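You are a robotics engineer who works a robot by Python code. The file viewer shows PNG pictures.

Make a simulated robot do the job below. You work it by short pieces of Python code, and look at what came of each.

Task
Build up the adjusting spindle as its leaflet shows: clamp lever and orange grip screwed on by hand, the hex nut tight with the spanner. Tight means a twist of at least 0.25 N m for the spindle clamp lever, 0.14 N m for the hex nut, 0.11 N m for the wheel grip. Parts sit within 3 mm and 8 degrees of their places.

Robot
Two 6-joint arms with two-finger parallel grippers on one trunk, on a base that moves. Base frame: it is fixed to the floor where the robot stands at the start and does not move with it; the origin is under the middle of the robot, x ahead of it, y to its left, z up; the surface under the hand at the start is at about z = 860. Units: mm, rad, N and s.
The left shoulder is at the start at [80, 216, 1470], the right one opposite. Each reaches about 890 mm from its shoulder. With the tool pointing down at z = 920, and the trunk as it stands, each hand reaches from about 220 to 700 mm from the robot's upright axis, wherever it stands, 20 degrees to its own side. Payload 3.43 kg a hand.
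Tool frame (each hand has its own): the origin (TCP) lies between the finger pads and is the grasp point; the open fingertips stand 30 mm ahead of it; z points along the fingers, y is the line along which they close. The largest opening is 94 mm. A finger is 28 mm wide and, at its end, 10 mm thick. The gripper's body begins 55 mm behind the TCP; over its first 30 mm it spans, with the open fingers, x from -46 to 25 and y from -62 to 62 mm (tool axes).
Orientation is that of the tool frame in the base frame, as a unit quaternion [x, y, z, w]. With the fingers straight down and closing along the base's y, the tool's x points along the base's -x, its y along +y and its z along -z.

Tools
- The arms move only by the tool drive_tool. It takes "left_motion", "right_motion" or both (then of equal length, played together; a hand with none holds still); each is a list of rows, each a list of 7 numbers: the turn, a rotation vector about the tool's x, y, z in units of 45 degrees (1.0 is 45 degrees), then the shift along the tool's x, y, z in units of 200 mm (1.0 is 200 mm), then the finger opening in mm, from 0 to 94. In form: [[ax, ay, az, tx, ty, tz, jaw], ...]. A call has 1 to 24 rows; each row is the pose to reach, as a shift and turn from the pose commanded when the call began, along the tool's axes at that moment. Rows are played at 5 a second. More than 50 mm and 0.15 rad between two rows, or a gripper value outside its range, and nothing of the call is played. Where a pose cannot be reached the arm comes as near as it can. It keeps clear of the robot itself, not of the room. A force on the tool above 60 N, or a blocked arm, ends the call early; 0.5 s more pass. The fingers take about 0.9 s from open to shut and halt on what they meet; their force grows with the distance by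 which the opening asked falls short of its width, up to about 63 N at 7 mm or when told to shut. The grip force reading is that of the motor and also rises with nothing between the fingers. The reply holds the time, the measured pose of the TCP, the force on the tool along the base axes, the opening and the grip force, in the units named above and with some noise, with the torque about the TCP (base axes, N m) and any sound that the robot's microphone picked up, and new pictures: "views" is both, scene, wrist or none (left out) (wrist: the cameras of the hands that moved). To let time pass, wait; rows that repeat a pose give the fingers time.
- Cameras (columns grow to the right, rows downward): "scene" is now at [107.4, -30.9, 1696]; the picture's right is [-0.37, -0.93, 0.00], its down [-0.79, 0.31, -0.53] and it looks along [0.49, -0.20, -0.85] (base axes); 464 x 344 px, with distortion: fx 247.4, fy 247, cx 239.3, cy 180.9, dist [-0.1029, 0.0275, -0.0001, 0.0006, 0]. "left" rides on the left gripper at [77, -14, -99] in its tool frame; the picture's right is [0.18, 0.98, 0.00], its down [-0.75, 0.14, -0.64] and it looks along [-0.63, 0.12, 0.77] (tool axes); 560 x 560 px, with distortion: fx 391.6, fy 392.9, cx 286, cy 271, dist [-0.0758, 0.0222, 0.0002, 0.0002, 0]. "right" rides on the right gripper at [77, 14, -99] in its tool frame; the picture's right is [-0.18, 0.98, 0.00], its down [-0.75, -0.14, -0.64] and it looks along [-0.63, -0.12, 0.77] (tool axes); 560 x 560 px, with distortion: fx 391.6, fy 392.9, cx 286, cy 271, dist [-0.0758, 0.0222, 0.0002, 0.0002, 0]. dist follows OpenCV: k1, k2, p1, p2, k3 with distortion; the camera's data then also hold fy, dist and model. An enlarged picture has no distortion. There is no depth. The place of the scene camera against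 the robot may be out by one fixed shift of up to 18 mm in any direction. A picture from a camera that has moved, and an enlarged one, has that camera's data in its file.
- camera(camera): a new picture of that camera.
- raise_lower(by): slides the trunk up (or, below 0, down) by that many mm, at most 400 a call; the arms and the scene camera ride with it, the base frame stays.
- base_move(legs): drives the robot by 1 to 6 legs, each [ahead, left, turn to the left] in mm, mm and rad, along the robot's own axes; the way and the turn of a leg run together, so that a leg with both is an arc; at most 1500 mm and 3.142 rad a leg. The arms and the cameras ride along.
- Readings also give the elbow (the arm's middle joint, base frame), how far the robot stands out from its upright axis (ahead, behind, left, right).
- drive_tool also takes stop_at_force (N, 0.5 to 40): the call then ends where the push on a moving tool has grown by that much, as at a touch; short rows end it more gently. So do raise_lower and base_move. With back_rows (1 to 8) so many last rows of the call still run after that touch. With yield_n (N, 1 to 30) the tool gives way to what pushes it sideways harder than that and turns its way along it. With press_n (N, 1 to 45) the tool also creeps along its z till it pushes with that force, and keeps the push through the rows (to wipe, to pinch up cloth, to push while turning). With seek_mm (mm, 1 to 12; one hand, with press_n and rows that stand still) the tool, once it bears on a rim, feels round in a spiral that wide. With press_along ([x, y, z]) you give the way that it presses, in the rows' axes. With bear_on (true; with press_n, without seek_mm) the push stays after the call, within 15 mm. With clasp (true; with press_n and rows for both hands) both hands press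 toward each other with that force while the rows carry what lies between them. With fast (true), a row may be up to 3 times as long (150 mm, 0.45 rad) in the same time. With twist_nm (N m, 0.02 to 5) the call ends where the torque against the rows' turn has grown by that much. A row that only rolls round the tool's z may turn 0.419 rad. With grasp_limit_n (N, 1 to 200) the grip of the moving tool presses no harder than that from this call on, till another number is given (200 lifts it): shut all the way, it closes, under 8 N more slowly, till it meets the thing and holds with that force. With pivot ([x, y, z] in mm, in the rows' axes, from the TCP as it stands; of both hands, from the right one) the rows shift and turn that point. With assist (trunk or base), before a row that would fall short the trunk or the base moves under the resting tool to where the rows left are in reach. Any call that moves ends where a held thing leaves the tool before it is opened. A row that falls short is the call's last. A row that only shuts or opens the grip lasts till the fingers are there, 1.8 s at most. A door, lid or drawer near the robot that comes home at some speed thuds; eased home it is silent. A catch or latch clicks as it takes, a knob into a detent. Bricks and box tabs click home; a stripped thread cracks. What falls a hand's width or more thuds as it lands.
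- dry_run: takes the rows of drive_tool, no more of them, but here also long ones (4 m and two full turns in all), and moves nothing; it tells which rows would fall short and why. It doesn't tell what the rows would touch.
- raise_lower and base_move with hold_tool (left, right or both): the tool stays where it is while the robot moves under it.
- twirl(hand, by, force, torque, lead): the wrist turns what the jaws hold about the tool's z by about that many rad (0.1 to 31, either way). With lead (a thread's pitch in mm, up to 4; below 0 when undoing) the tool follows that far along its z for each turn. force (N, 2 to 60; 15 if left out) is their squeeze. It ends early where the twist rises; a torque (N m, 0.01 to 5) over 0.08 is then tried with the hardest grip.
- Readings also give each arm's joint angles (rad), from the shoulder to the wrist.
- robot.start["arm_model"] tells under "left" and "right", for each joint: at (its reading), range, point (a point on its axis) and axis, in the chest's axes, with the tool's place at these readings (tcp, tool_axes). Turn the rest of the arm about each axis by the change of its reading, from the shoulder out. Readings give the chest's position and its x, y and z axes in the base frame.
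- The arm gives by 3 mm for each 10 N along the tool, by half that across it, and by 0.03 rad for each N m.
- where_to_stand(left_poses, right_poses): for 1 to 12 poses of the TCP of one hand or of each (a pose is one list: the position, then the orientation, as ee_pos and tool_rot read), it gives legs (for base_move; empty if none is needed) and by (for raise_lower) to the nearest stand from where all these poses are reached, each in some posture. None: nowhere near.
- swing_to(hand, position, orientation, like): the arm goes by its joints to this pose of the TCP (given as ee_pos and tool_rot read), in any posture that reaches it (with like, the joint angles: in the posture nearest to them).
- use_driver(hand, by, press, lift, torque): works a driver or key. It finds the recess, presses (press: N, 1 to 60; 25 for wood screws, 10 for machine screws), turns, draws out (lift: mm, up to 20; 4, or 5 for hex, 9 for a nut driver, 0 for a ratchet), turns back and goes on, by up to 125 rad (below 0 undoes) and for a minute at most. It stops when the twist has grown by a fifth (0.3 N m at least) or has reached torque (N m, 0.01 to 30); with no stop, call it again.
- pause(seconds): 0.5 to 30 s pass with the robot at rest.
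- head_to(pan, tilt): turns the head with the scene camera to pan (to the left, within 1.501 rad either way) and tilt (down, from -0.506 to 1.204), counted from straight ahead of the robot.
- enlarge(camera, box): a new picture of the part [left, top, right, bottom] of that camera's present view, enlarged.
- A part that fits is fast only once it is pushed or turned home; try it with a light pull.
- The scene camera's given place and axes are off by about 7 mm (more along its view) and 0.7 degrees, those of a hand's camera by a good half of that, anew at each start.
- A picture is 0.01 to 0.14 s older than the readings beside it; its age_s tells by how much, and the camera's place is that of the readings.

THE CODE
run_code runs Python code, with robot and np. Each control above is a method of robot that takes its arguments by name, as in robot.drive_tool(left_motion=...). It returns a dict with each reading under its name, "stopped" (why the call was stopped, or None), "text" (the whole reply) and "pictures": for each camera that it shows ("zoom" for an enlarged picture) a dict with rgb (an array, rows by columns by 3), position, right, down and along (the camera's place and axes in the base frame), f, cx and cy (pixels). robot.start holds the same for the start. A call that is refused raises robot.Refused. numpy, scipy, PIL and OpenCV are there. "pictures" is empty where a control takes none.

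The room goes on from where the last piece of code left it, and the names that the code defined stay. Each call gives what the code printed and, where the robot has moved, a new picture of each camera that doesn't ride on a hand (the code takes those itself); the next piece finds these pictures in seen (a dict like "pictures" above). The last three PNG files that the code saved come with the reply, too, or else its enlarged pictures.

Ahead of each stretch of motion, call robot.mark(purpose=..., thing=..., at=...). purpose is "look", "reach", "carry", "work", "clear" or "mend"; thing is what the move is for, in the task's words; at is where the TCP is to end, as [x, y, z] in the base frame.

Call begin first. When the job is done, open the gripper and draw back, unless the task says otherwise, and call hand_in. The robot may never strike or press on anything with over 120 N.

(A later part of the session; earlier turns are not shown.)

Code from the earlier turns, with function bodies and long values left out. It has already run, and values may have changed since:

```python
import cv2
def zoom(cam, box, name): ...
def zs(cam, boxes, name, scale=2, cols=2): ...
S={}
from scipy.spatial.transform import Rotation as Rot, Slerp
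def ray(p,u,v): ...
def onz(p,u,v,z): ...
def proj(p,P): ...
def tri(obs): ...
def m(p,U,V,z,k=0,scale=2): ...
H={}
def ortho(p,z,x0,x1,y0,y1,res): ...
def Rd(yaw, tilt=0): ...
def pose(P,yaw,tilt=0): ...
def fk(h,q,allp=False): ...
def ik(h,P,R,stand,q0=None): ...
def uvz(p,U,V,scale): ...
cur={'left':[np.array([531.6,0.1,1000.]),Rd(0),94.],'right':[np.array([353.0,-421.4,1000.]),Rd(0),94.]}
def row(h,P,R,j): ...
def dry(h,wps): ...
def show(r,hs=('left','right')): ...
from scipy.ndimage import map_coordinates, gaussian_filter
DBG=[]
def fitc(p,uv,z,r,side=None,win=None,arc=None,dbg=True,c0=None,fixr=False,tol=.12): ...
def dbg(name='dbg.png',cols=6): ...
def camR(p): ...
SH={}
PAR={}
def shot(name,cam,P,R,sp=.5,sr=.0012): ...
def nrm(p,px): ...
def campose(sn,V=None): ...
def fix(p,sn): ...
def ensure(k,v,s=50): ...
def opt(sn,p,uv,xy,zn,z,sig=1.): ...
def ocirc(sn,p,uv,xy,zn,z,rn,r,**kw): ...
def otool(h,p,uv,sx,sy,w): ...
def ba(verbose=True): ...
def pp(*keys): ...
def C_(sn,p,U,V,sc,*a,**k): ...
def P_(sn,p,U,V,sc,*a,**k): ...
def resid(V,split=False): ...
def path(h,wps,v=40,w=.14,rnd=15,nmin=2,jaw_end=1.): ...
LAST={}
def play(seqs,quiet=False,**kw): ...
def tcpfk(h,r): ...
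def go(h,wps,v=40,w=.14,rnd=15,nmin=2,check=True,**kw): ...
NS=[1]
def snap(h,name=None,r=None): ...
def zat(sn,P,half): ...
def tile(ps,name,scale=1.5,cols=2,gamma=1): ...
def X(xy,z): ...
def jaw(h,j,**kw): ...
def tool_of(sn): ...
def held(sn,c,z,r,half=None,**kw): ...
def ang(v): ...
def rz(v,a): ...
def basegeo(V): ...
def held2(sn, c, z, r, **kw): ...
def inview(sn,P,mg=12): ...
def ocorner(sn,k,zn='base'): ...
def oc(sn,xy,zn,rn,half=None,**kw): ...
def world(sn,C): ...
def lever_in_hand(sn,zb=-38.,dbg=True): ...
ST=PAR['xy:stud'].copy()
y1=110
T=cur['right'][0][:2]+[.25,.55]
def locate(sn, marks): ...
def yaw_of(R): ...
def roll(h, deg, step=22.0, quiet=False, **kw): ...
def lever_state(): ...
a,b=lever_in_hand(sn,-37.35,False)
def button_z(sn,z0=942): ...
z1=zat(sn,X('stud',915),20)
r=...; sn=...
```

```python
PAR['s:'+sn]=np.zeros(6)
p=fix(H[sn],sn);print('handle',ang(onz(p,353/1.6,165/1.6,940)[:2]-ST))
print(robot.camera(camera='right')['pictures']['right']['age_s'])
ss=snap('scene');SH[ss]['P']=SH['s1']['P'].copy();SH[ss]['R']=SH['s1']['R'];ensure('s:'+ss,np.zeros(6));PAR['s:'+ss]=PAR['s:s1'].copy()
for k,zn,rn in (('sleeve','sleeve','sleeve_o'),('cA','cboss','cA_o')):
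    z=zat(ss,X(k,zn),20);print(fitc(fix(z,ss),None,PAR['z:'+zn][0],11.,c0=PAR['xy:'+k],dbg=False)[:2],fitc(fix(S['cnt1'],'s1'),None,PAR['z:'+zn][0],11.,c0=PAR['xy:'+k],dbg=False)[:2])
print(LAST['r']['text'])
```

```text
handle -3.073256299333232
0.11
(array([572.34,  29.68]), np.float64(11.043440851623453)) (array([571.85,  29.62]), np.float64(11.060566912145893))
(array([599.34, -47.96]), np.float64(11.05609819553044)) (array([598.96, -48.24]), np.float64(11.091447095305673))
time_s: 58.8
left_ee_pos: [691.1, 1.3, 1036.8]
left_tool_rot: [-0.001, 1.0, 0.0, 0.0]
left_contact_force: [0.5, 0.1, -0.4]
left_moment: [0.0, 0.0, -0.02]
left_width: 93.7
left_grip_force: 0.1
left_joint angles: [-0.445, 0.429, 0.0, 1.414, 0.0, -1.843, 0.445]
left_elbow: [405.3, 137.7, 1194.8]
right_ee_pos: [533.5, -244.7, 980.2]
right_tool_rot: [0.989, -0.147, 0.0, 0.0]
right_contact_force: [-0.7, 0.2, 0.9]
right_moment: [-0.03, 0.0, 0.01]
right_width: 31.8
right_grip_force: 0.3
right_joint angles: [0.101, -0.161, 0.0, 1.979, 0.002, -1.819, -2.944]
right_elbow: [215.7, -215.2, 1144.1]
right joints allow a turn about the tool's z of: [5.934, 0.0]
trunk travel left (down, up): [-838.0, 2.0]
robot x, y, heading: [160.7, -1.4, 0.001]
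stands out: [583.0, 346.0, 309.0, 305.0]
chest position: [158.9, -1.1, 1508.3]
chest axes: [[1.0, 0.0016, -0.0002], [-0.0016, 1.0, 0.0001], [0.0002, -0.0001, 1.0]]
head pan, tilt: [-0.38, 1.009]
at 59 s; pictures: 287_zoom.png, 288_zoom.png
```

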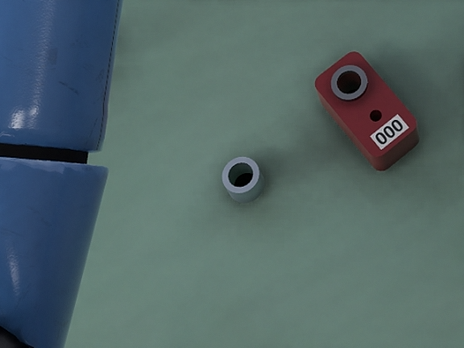

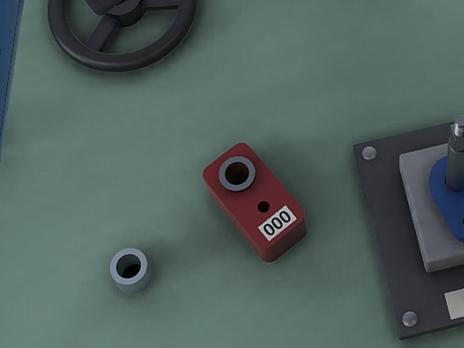

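```python
r=go('right',[([*ST,946],cur['right'][1],30)],v=20)
r=jaw('right',0,grasp_limit_n=25)
sn=snap('right','a2.png');button_z(sn,940)
z1=zat(sn,X('stud',915),20);p=fix(z1,sn)
def zedge(p,z0,r,c=None,**kw):
    c=PAR['xy:stud'] if c is None else c
    c1,_,_=fitc(p,None,z0,r,c0=c,fixr=True,**kw);O=p['position'];d=np.r_[c1,z0]-O;n=np.linalg.norm(d[:2]);t=(np.linalg.norm(c-O[:2])-r)/(n-r);return O[2]+t*d[2]
tile([z1],'a1.png',gamma=.7);dbg()
```

```text
t 59.8 stopped: None
  right [532.9, -244.9, 946.1] rpy [  0.     0.   163.09] F [0.2, -0.4, -1.4] M [0.03, -0.04, -0.01] w 31.8 g 0.0 q [0.101, -0.168, 0.0, 1.878, 0.002, -1.71, -2.944]
  {"right joints allow a turn about the tool's z of": [5.934, 0.0], 'chest position': [158.8, -1.1, 1508.3], 'right_cmd': array([ 533.67, -245.31,  946.  ])}
  fk [ 533.57 -245.04  945.2 ]
t 61.6 stopped: None
  right [533.2, -245.0, 945.7] rpy [  0.02  -0.11 162.98] F [-0.3, 0.2, -0.5] M [0.01, 0.0, -0.05] w 18.8 g 23.7 q [0.101, -0.168, 0.0, 1.874, 0.002, -1.71, -2.943]
  {'left_mean force': [-0.15, 0.06, 0.04], 'right_mean force': [-0.27, 0.33, 0.14], "right joints allow a turn about the tool's z of": [5.934, 0.0], 'chest position': [159.0, -1.2, 1508.3], 'right_cmd': array([ 533.67, -245.31,  946.  ])}
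  fk [ 532.78 -244.96  943.93]
button [ 533.53 -245.73  940.82] r 4.96 gap 2.77
at 62 s; pictures: scene, a2.png, a1.png, dbg.png
```

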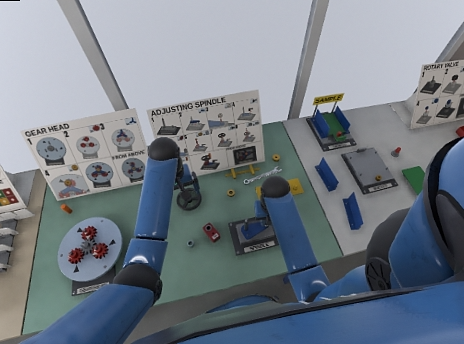

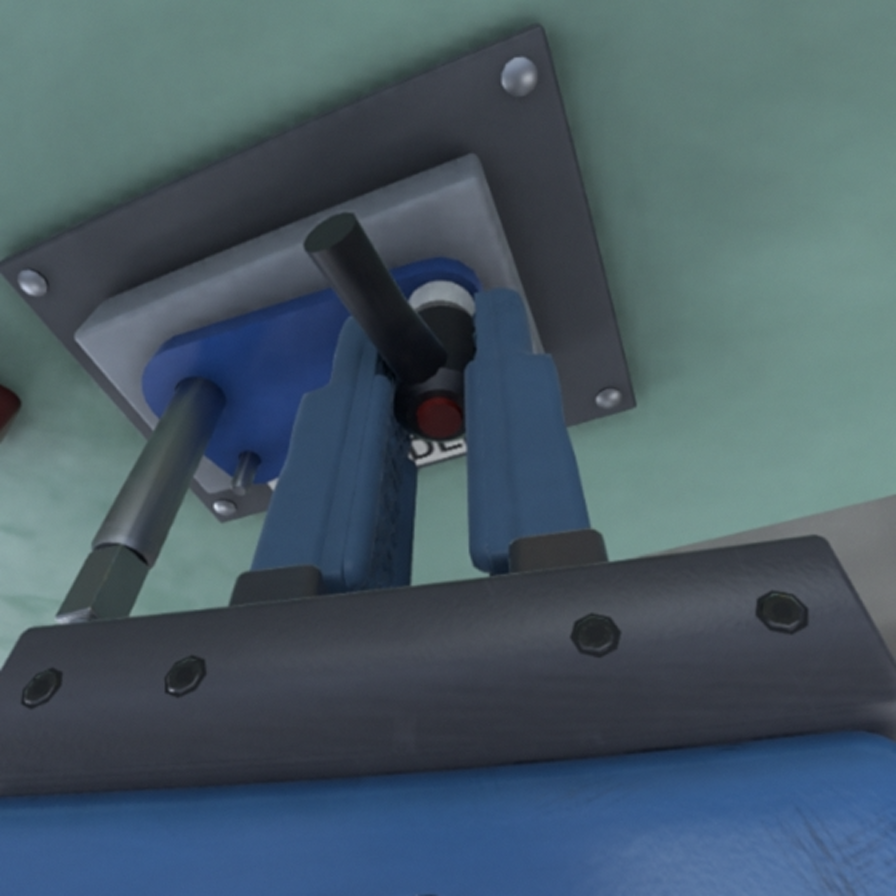

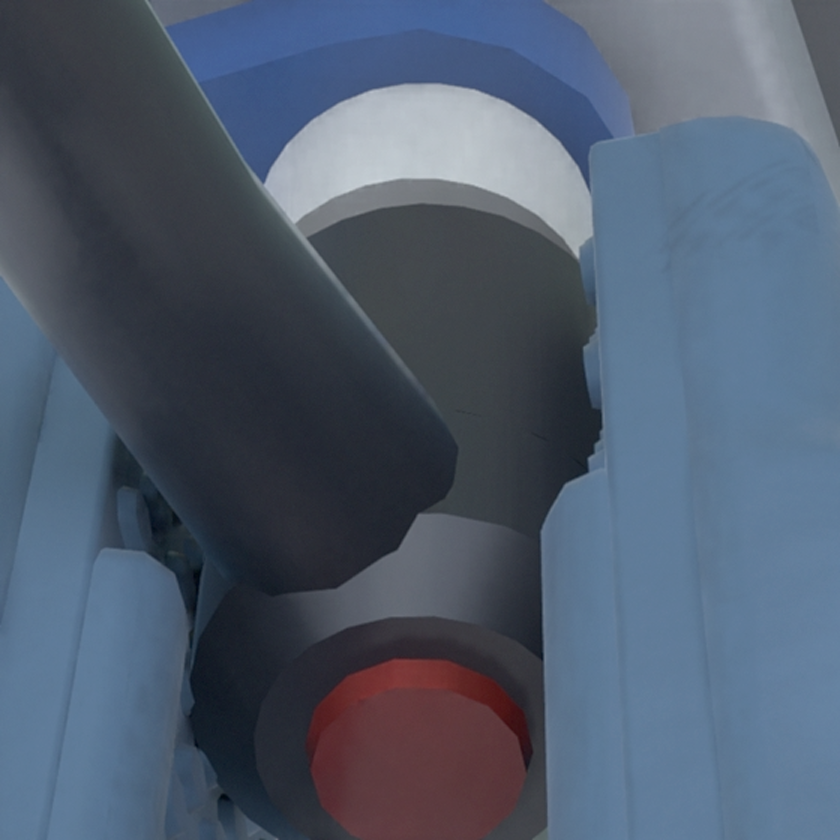

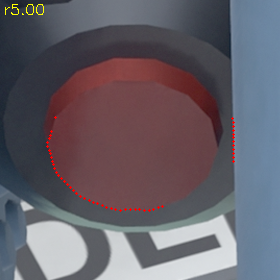

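```python
cur['right'][0][2]=945.
r=roll('right',337,step=20,press_n=3,twist_nm=.2)
sn=snap('right');z2=zat(sn,X('stud',915),20);tile([z1,z2],'a1.png',gamma=.7)
```

```text
t 65.9 stopped: None
  right [533.5, -244.6, 943.5] rpy [   0.1    -0.23 -173.93] F [-1.4, -0.1, 0.6] M [-0.03, 0.01, 0.01] w 18.8 g 23.6 q [0.101, -0.168, 0.0, 1.871, -0.002, -1.707, 2.936]
  {"right joints allow a turn about the tool's z of": [0.0, -5.934], 'chest position': [159.0, -0.8, 1508.3]}
  fk [ 532.73 -245.76  942.97]
at 66 s; pictures: scene, a1.png
```

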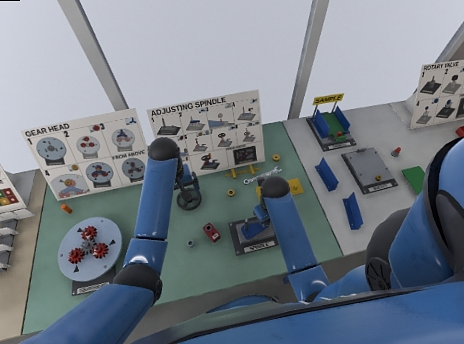

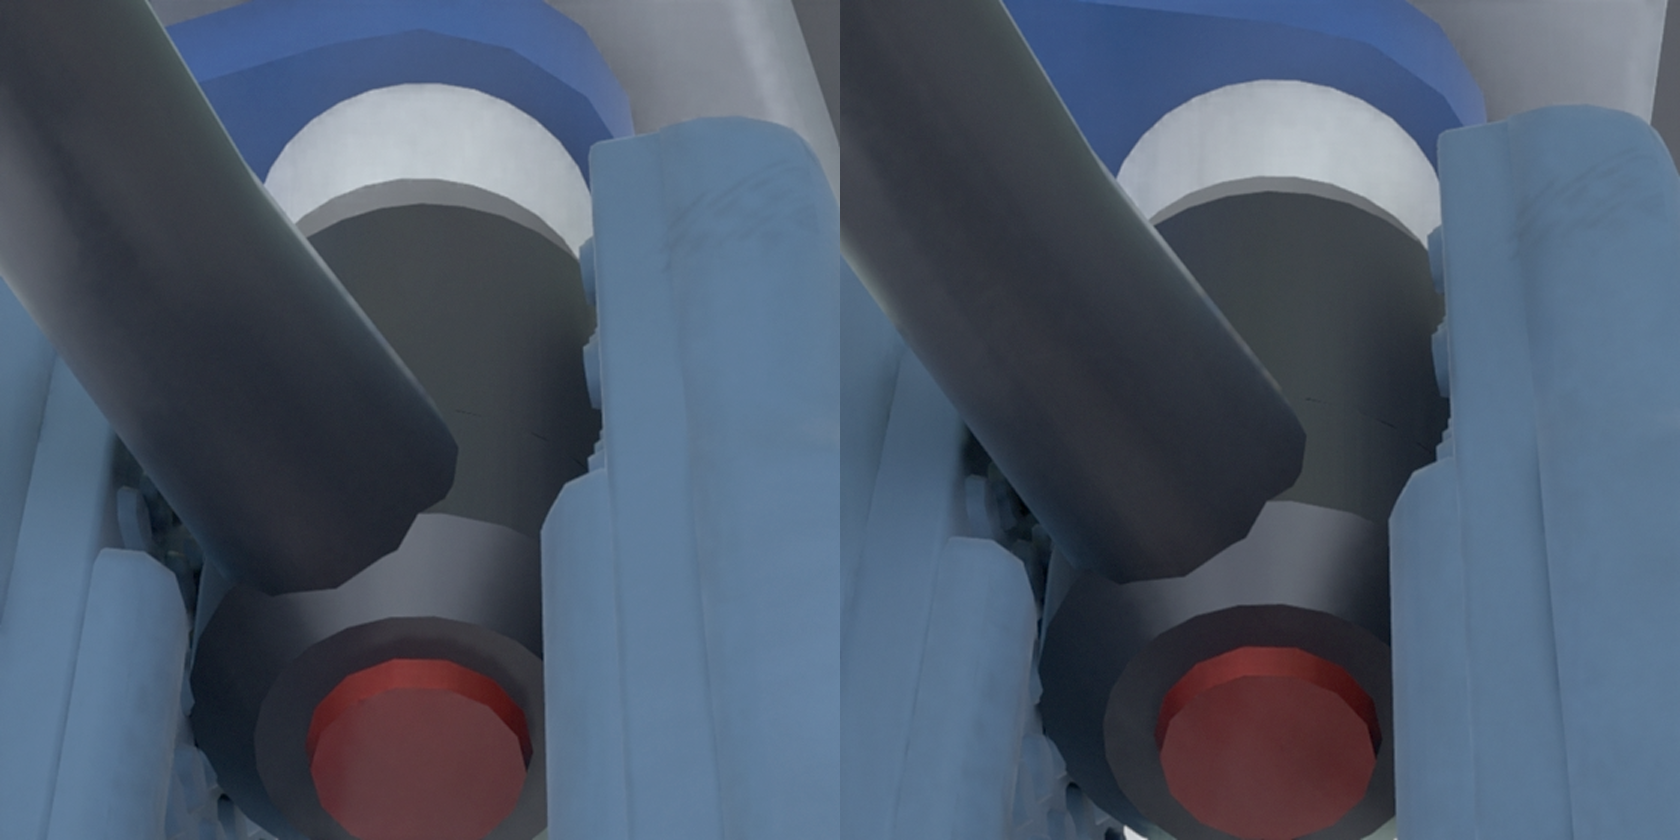

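```python
def gap_of(sn,z):
    p=fix(z,sn);O=p['position'];out=[]
    for z0,r_,w in ((897.6,9.,1.2),(910.,10.,1.5)):
        c,_,px=fitc(p,None,z0,r_,c0=PAR['xy:stud'],fixr=True,arc=[(-30,30)],win=w);E=np.array([onz(p,u,v,z0) for u,v in px]);out.append((np.linalg.norm(c-O[:2])-r_,z0))
    d=out[0][0]+9-10;zb=O[2]-(O[2]-out[1][1])*d/out[1][0];print('gap (with the spacer taken as centred)',round(zb-907.6,2));return zb-907.6
gap_of(sn,z2)
def regrip(back,zg,lim):
    jaw('right',32);go('right',[([*ST,979],cur['right'][1],32)],v=25);roll('right',-back,step=23.5);go('right',[([*ST,zg],cur['right'][1],32)],v=20);return jaw('right',0,grasp_limit_n=lim)
import io,contextlib
def quiet(): return contextlib.redirect_stdout(io.StringIO())
with quiet(): r=regrip(206,945,25)
show(r,('right',))
sn=snap('right','a2.png');z1=zat(sn,X('stud',915),20);gap_of(sn,z1);tile([z1],'a1.png',gamma=.7);dbg()
```

```text
gap (with the spacer taken as centred) 3.04
t 73.3 stopped: None
  right [532.9, -245.0, 944.3] rpy [ 0.22 -0.06 32.05] F [1.3, -0.7, 0.6] M [0.01, -0.04, -0.01] w 19.0 g 23.2 q [0.103, -0.169, 0.0, 1.876, 0.002, -1.707, -0.661]
  {'left_mean force': [-0.14, 0.14, 0.14], 'right_mean force': [0.13, -0.24, 0.43], "right joints allow a turn about the tool's z of": [3.665, -2.269], 'chest position': [159.6, 0.7, 1506.7], 'right_cmd': array([ 533.67, -245.31,  945.  ])}
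gap (with the spacer taken as centred) 0.82
at 73 s; pictures: scene, a2.png, a1.png, dbg.png
```

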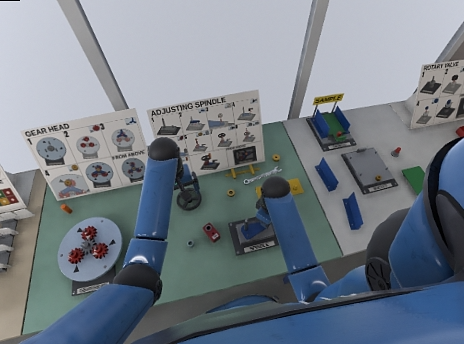

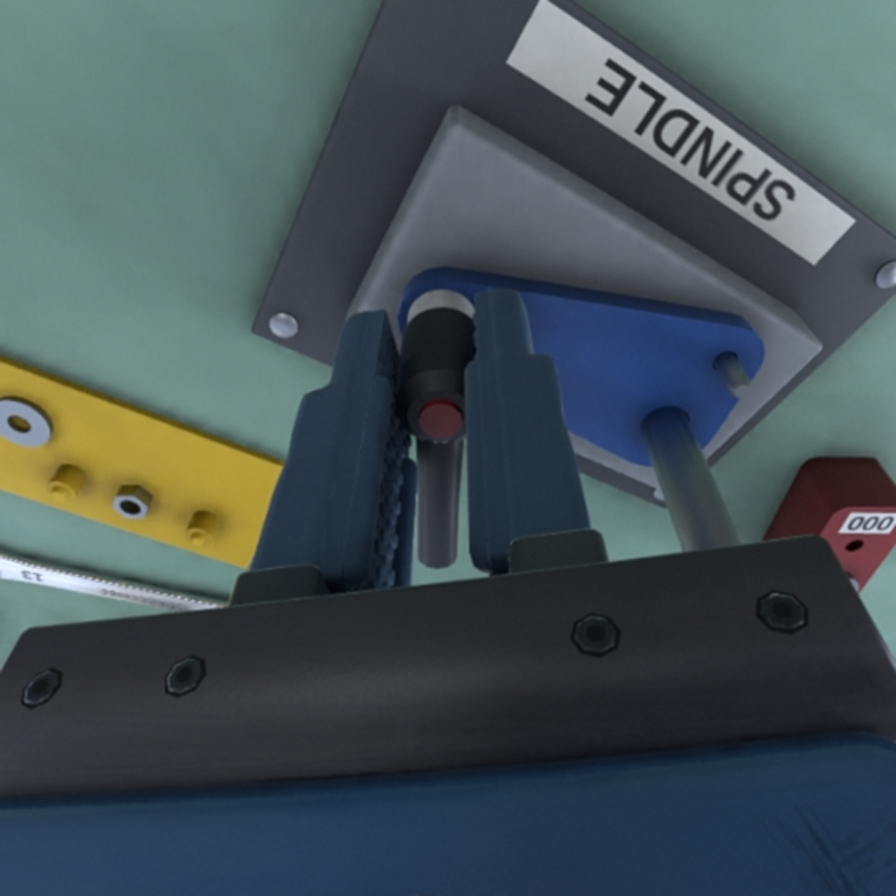

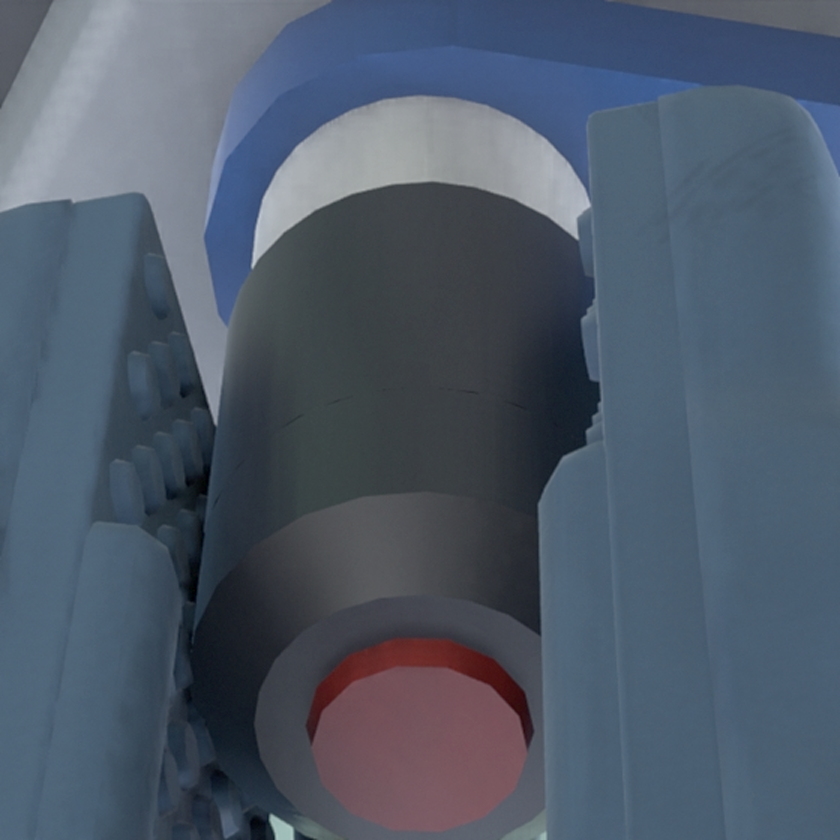

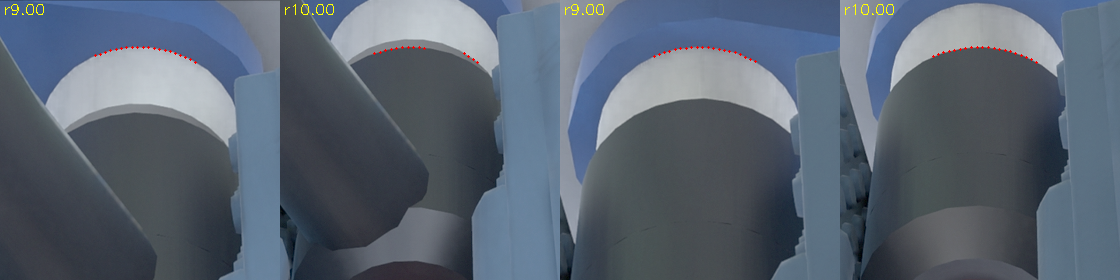

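```python
cur['right'][0][2]=944.5
r=roll('right',206,step=18,press_n=3,twist_nm=.15)
sn=snap('right');z2=zat(sn,X('stud',915),20);gap_of(sn,z2)
if not r['stopped']:
    with quiet(): r=regrip(337,944.5,22)
    show(r,('right',));sn=snap('right','a2.png');z1=zat(sn,X('stud',915),20);gap_of(sn,z1)
DBG.clear()
```

```text
t 76.4 stopped: None
  right [533.8, -246.0, 943.1] rpy [   0.11   -0.01 -174.04] F [2.3, -0.2, 3.6] M [-0.06, 0.06, 0.04] w 19.0 g 23.7 q [0.099, -0.166, 0.0, 1.871, -0.002, -1.703, 2.939]
  {"right joints allow a turn about the tool's z of": [0.0, -5.934], 'chest position': [159.1, 0.8, 1506.8]}
  fk [ 534.72 -245.36  943.56]
gap (with the spacer taken as centred) 2.35
t 84.9 stopped: None
  right [532.3, -243.7, 944.5] rpy [  0.26  -0.19 162.75] F [-0.4, 0.8, 0.5] M [-0.07, 0.01, 0.01] w 19.1 g 18.2 q [0.098, -0.169, 0.0, 1.874, -0.002, -1.709, -2.937]
  {'left_mean force': [-0.1, -0.15, 0.11], 'right_mean force': [-0.43, 0.01, -0.12], "right joints allow a turn about the tool's z of": [5.934, 0.0], 'chest position': [159.9, -0.2, 1506.6], 'right_cmd': array([ 533.67, -245.31,  944.5 ])}
gap (with the spacer taken as centred) 2.08
at 85 s; pictures: scene, a2.png
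```

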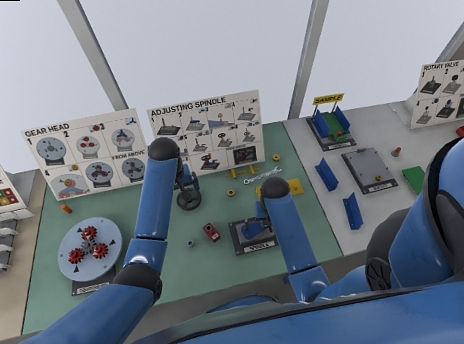

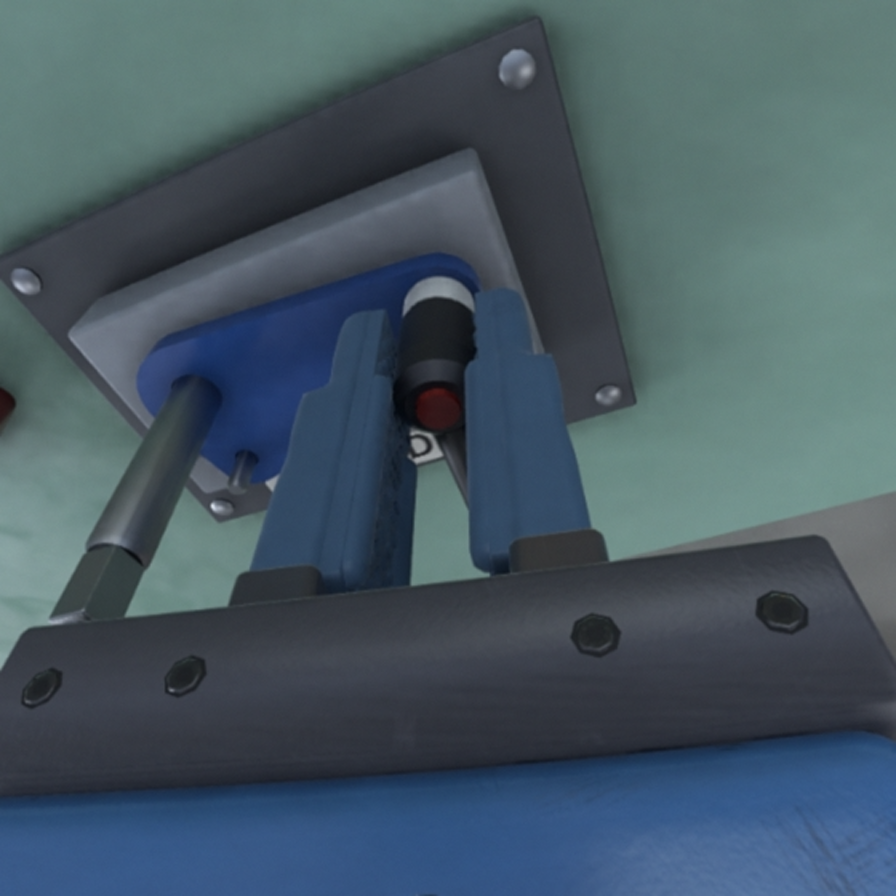

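```python
cur['right'][0][2]=944.
r=roll('right',175,step=14,press_n=3,twist_nm=.15)
if not r['stopped']: r=roll('right',162,step=7.2,press_n=3,twist_nm=.13)
sn=snap('right','a2.png');z2=zat(sn,X('stud',915),20);gap_of(sn,z2);DBG.clear()
```

```text
t 88.1 stopped: None
  right [535.4, -245.5, 943.6] rpy [  0.04  -0.34 -12.05] F [5.5, -0.4, 2.1] M [-0.07, -0.05, 0.06] w 19.1 g 18.1 q [0.101, -0.168, 0.0, 1.871, 0.0, -1.696, 0.11]
  {"right joints allow a turn about the tool's z of": [2.793, -2.967], 'chest position': [160.3, -0.8, 1506.9]}
  fk [ 534.96 -245.52  942.97]
t 93.3 stopped: None
  right [533.4, -245.0, 942.6] rpy [   0.23   -0.01 -174.16] F [0.4, -2.9, 3.4] M [0.01, -0.01, 0.03] w 19.0 g 18.0 q [0.098, -0.171, 0.0, 1.871, -0.005, -1.698, 2.941]
  {"right joints allow a turn about the tool's z of": [0.0, -5.934], 'chest position': [159.8, -0.9, 1506.8]}
  fk [ 532.91 -245.5   942.08]
gap (with the spacer taken as centred) 2.41
at 93 s; pictures: scene, a2.png
```

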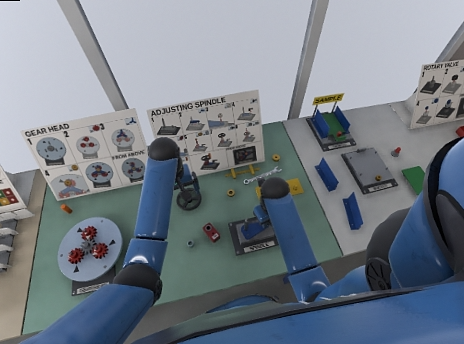

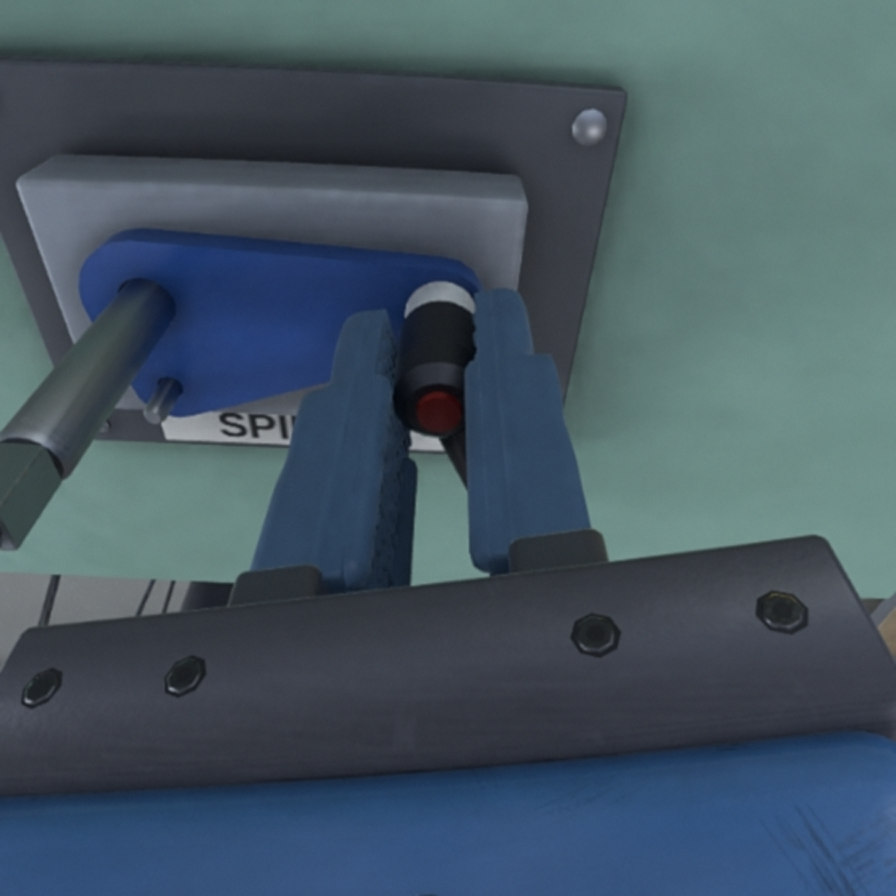

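```python
def gap_of(sn,z):
    p=fix(z,sn);O=p['position'];out=[]
    for z0,r_,w in ((897.6,9.,1.2),(908.,10.,1.8)):
        c,_,px=fitc(p,None,z0,r_,c0=PAR['xy:stud'],fixr=True,arc=[(-30,30)],win=w);out.append((np.linalg.norm(c-O[:2])-r_,z0))
    d=out[0][0]+9-10;zb=O[2]-(O[2]-out[1][1])*d/out[1][0];print('gap (with the spacer taken as centred)',round(zb-907.6,2));return zb-907.6
gap_of(sn,z2)
with quiet(): r=regrip(200,943.5,25)
show(r,('right',));sn=snap('right','a2.png');z1=zat(sn,X('stud',915),20);gap_of(sn,z1);tile([z2,z1],'a1.png',gamma=.7);dbg()
```

```text
gap (with the spacer taken as centred) 1.65
t 100.9 stopped: None
  right [532.7, -245.3, 943.1] rpy [-0.03 -0.11 25.88] F [0.3, -4.0, 1.5] M [0.02, 0.03, 0.02] w 19.0 g 24.9 q [0.103, -0.173, 0.0, 1.873, 0.0, -1.7, -0.553]
  {'left_mean force': [0.39, -0.12, 0.16], 'right_mean force': [0.15, -1.4, 0.28], "right joints allow a turn about the tool's z of": [3.491, -2.443], 'chest position': [160.1, -1.2, 1506.7], 'right_cmd': array([ 533.67, -245.31,  943.5 ])}
gap (with the spacer taken as centred) 0.04
at 101 s; pictures: scene, a2.png, a1.png, dbg.png
```

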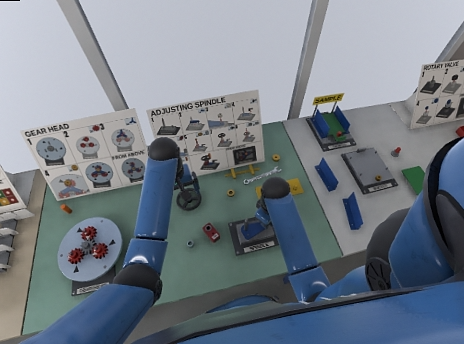

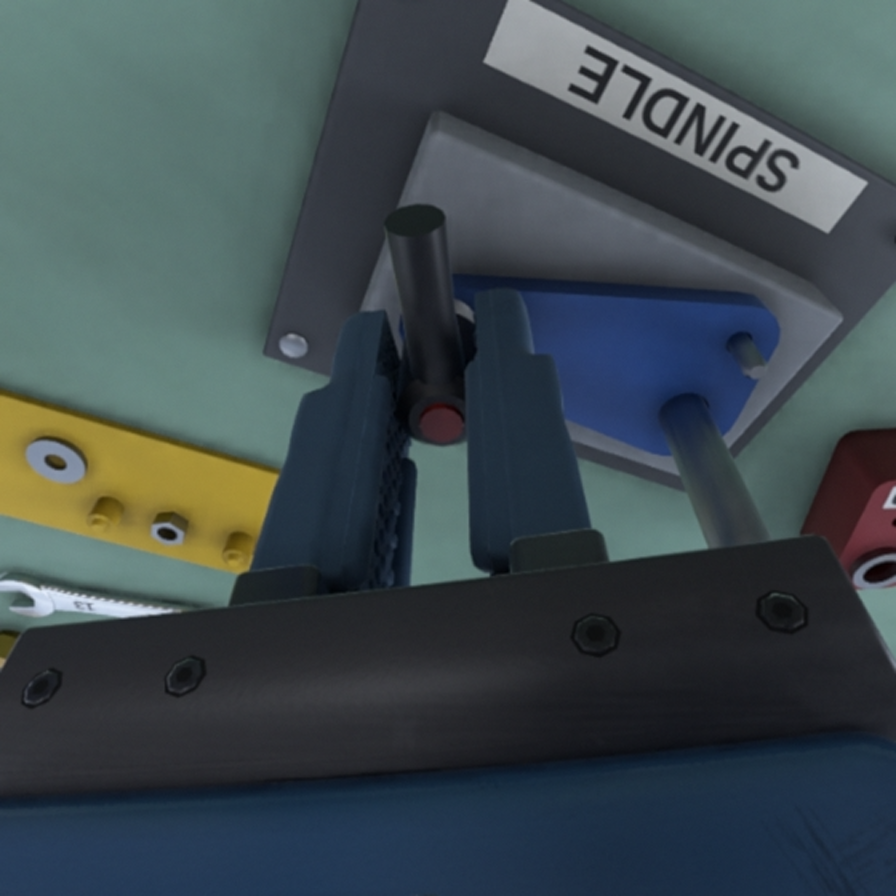

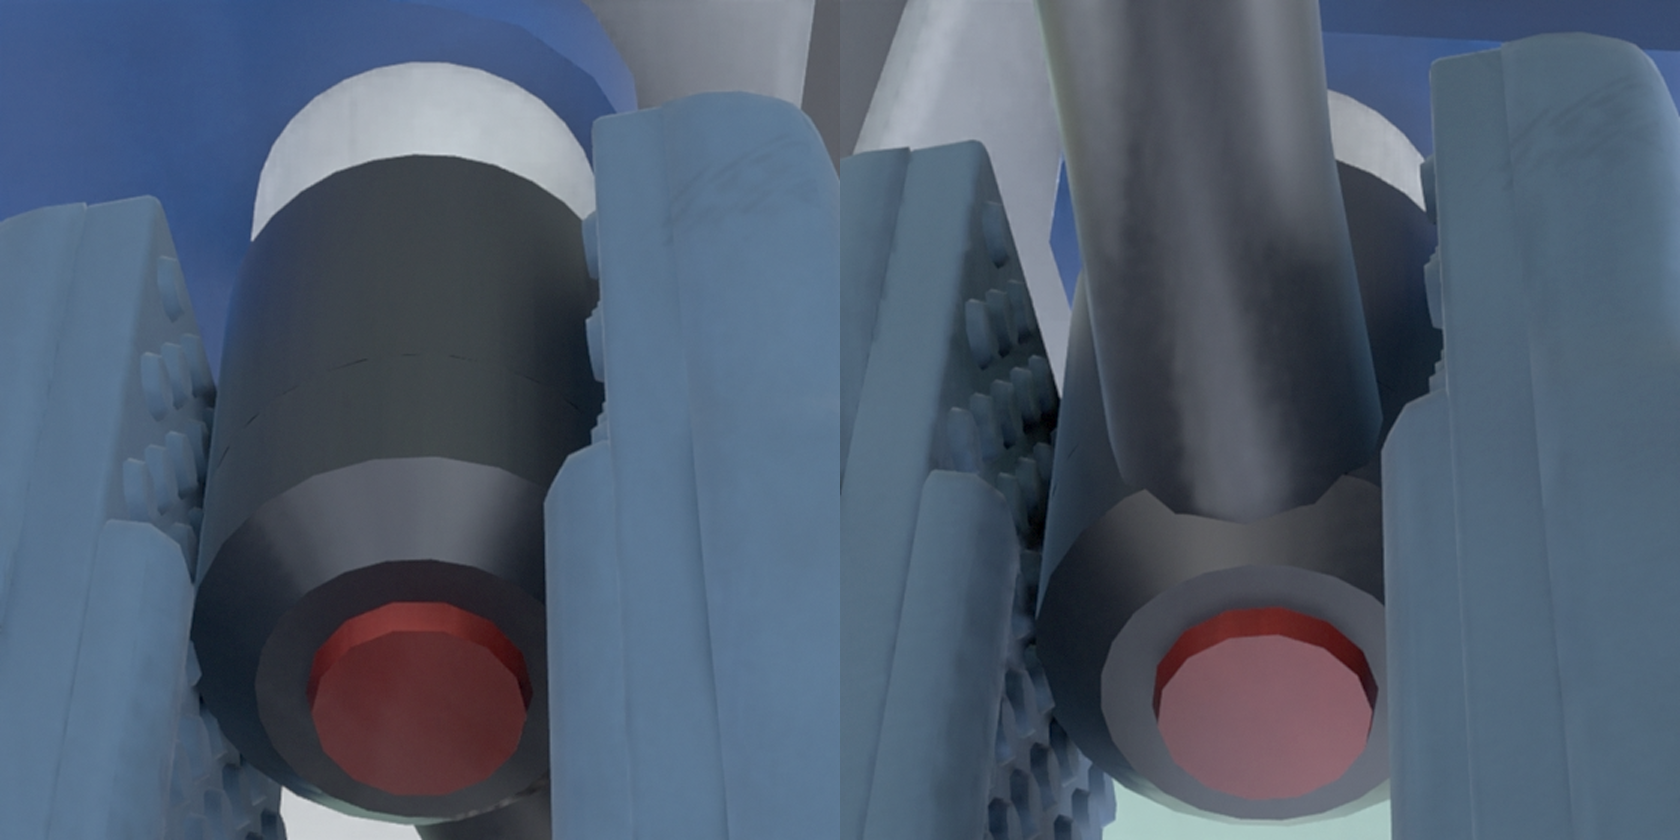

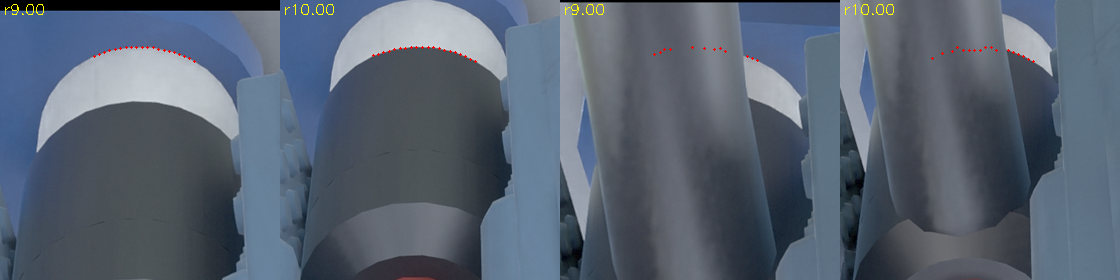

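```python
cur['right'][0][2]=943.
r=roll('right',198,step=8.6,press_n=3,twist_nm=.13)
sn=snap('right','a2.png');z2=zat(sn,X('stud',915),20);gap_of(sn,z2);DBG.clear()
```

```text
t 104.0 stopped: stopped in row 13 (right hand): the torque grew by the amount asked; the commanded pose is now the measured one
  right [533.8, -242.5, 941.4] rpy [  0.     0.   -70.62] F [0.0, 0.2, 0.6] M [0.05, -0.04, -0.08] w 19.0 g 23.9 q [0.096, -0.169, 0.0, 1.869, 0.0, -1.698, 1.14]
  {"right joints allow a turn about the tool's z of": [1.745, -4.014], 'chest position': [159.6, -0.6, 1506.7], 'stopped in row 13 (right hand)': 'the torque grew by the amount asked; the commanded pose is now the measured one'}
  fk [ 533.77 -243.91  942.03]
gap (with the spacer taken as centred) -0.4
at 104 s; pictures: scene, a2.png
```

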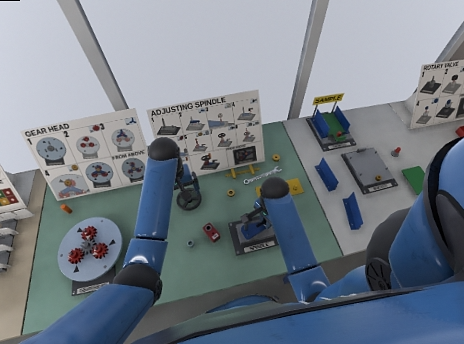

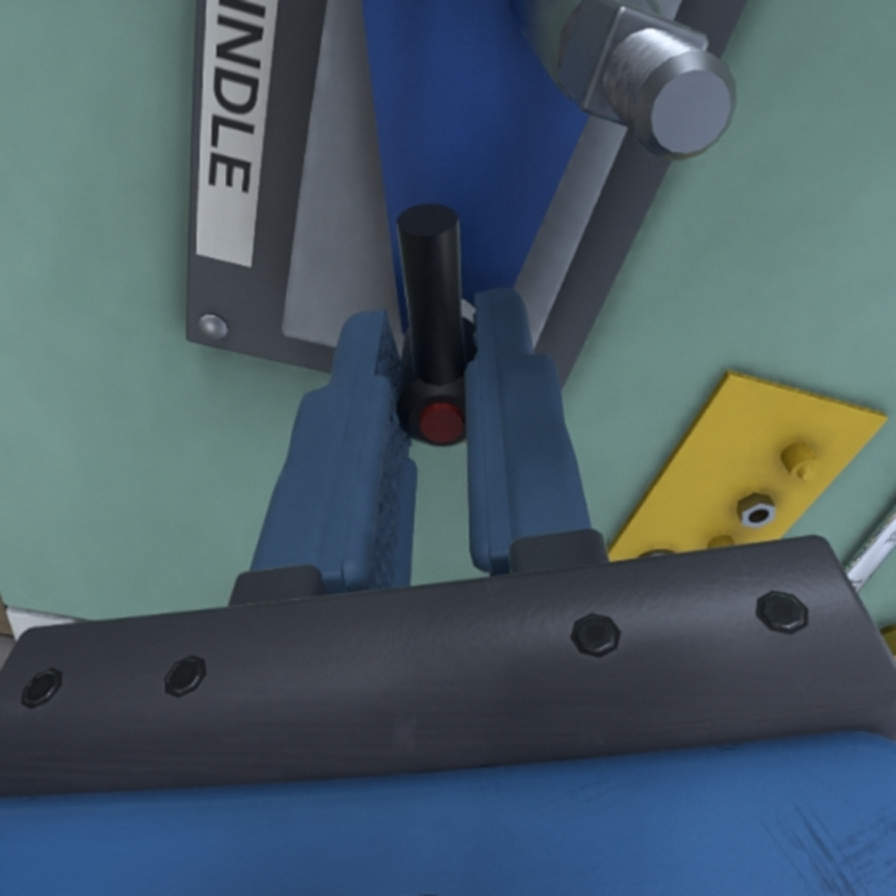

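```python
cur['right'][0]=tcpfk('right',r)[0]
r=roll('right',14,step=2,twist_nm=.44,grasp_limit_n=40)
sn=snap('right','a2.png')
```

```text
t 107.1 stopped: None
  right [534.3, -243.0, 941.4] rpy [ -0.07   0.25 -84.32] F [-2.2, 0.0, -1.4] M [0.0, -0.15, 0.13] w 18.9 g 36.7 q [0.099, -0.168, 0.0, 1.868, 0.003, -1.702, 1.375]
  {"right joints allow a turn about the tool's z of": [1.571, -4.363], 'chest position': [160.1, -0.6, 1506.7]}
  fk [ 533.3  -244.15  942.01]
at 107 s; pictures: scene, a2.png
```

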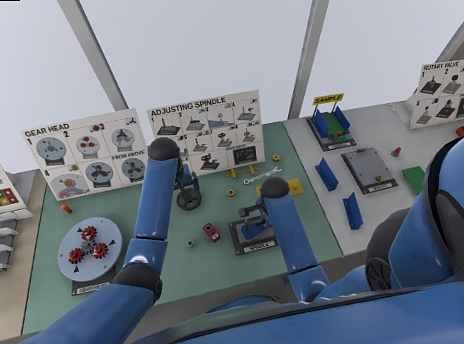

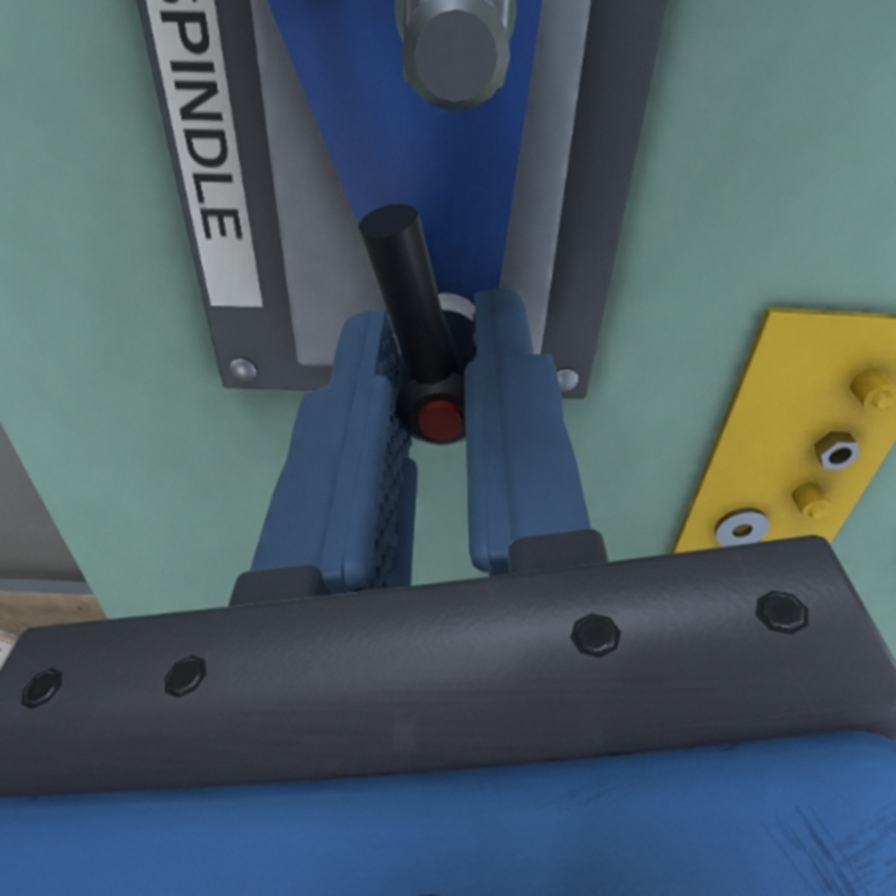

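```python
def handle_ang(sn):
    z=robot.enlarge(camera='right',box=[180,110,320,250])['pictures']['zoom'];p=fix(z,sn);g=cv2.GaussianBlur(z['rgb'].astype(np.float32),(0,0),1)
    A_=np.radians(np.arange(60,135,.1));out=[]
    for rr,zz in ((30,934.),(38,936.)):
        q=proj(p,np.c_[ST[0]+rr*np.cos(A_),ST[1]+rr*np.sin(A_),np.full(len(A_),zz)]);v=map_coordinates(g[...,2],[q[:,1],q[:,0]],order=1,cval=255);k=np.where(v<60)[0];out.append(np.degrees((A_[k[0]]+A_[k[-1]])/2))
    print('handle',np.round(out,1));return z
handle_ang(sn)
r=roll('right',10,step=1.5,twist_nm=.34)
sn=snap('right','a2.png');z=handle_ang(sn)
```

```text
handle [ 85.9 111.5]
t 108.9 stopped: None
  right [533.6, -243.9, 943.7] rpy [  0.07   0.25 -94.05] F [1.7, -0.6, 0.4] M [-0.01, -0.02, 0.12] w 18.9 g 36.0 q [0.098, -0.168, 0.0, 1.869, 0.005, -1.7, 1.546]
  {"right joints allow a turn about the tool's z of": [1.396, -4.538], 'chest position': [159.7, 0.0, 1506.3]}
  fk [ 533.98 -243.51  942.33]
handle [ 85.6 105.5]
at 109 s; pictures: scene, a2.png
```

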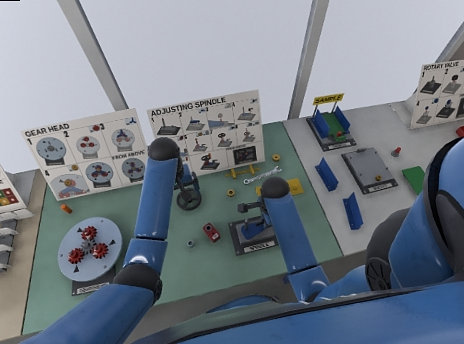

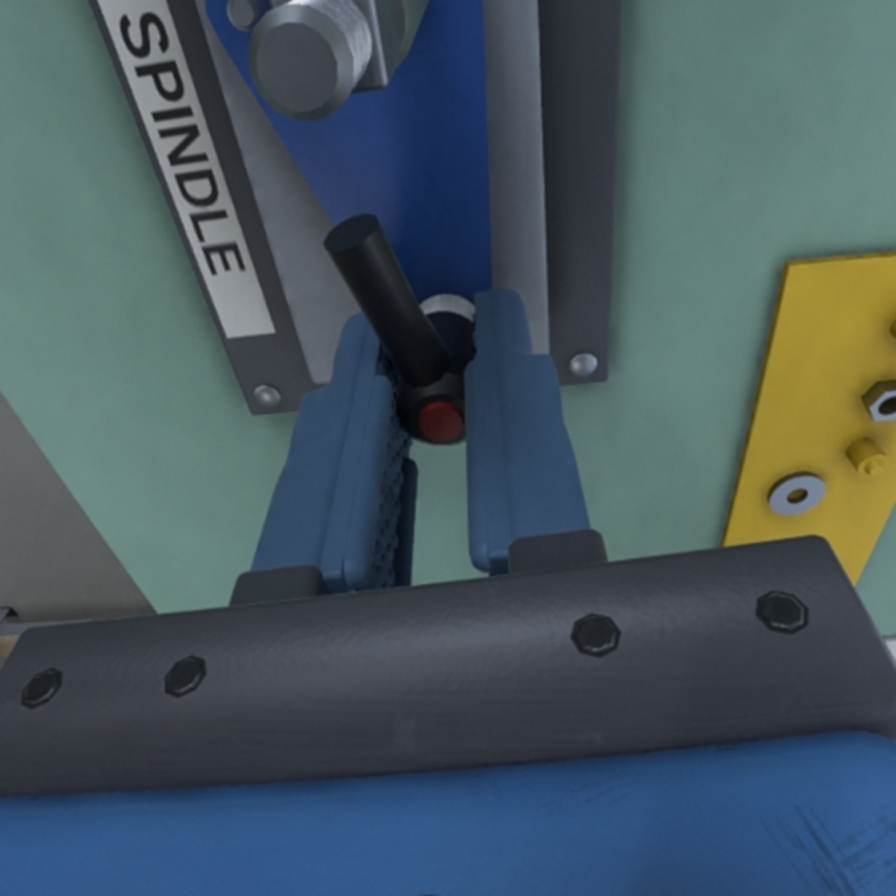

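```python
def tipang(sn,U,V): return round(ang(onz(fix(H[sn],sn),U/1.6,V/1.6,938.5)[:2]-ST),1)
print(tipang(sn,352,232),tipang('r%d'%(NS[0]-1),390,220),tipang('r%d'%(NS[0]-2),428,219))
r=roll('right',9,step=1.5,twist_nm=.34)
sn=snap('right','a2.png')
```

```text
93.8 95.3 99.7
t 111.1 stopped: None
  right [534.0, -243.5, 943.7] rpy [   0.05    0.25 -102.66] F [3.6, 1.0, -2.2] M [-0.04, 0.0, 0.29] w 18.8 g 36.1 q [0.098, -0.171, 0.0, 1.871, 0.003, -1.698, 1.698]
  {"right joints allow a turn about the tool's z of": [1.222, -4.712], 'chest position': [160.0, 1.1, 1506.2]}
  fk [ 533.07 -243.84  942.08]
at 111 s; pictures: scene, a2.png
```

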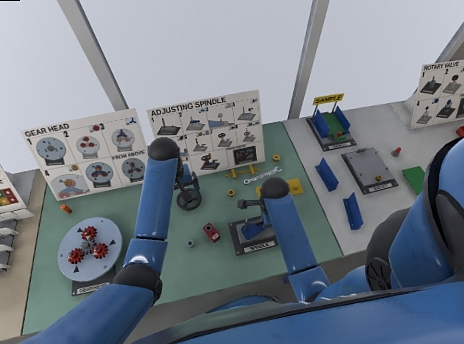

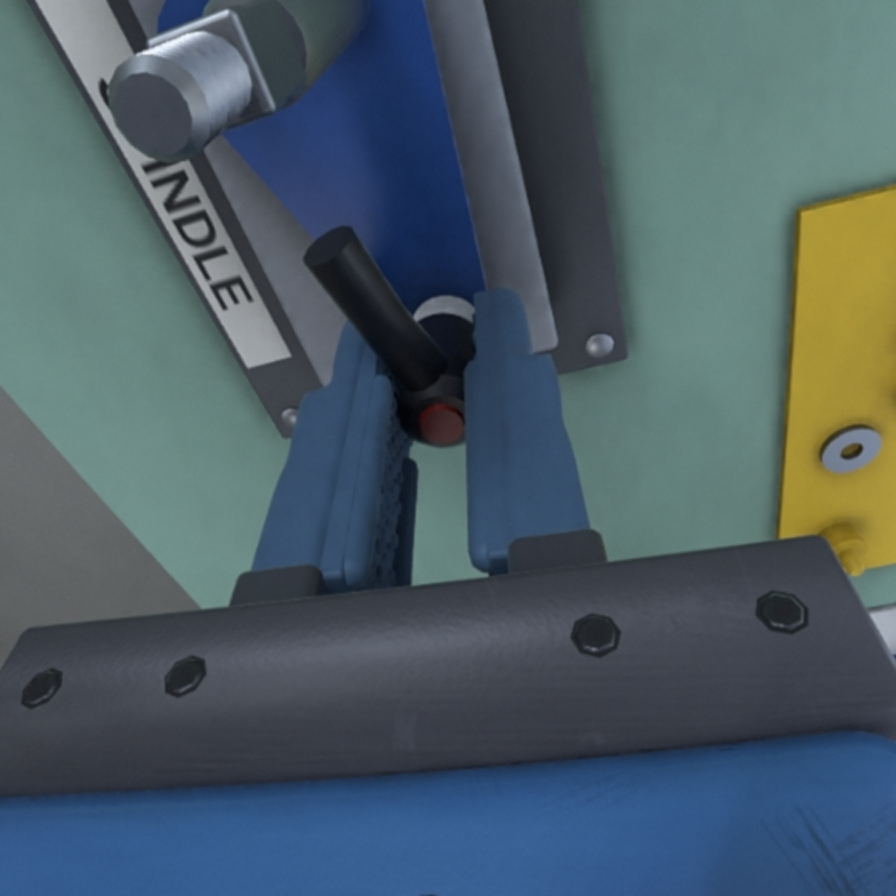

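```python
print(tipang(sn,331,246))
r=roll('right',4,step=1.5,twist_nm=.25)
sn=snap('right','a2.png');print(r['text'][-300:])
```

```text
92.3
t 112.1 stopped: None
  right [534.0, -243.6, 943.7] rpy [   0.21    0.28 -106.42] F [2.1, 0.8, -1.8] M [0.0, -0.04, 0.36] w 18.8 g 36.0 q [0.098, -0.171, 0.0, 1.873, 0.003, -1.695, 1.763]
  {"right joints allow a turn about the tool's z of": [1.222, -4.712], 'chest position': [160.0, 1.1, 1506.2]}
  fk [ 534.08 -243.94  942.73]
 tool's z of: [1.222, -4.712]
trunk travel left (down, up): [-838.0, 2.0]
robot x, y, heading: [160.7, -1.4, 0.001]
stands out: [583.0, 346.0, 309.0, 305.0]
chest position: [160.0, 1.1, 1506.2]
chest axes: [[1.0, 0.0016, -0.001], [-0.0016, 1.0, 0.0], [0.001, 0.0, 1.0]]
head pan, tilt: [-0.38, 1.009]
at 112 s; pictures: scene, a2.png
```

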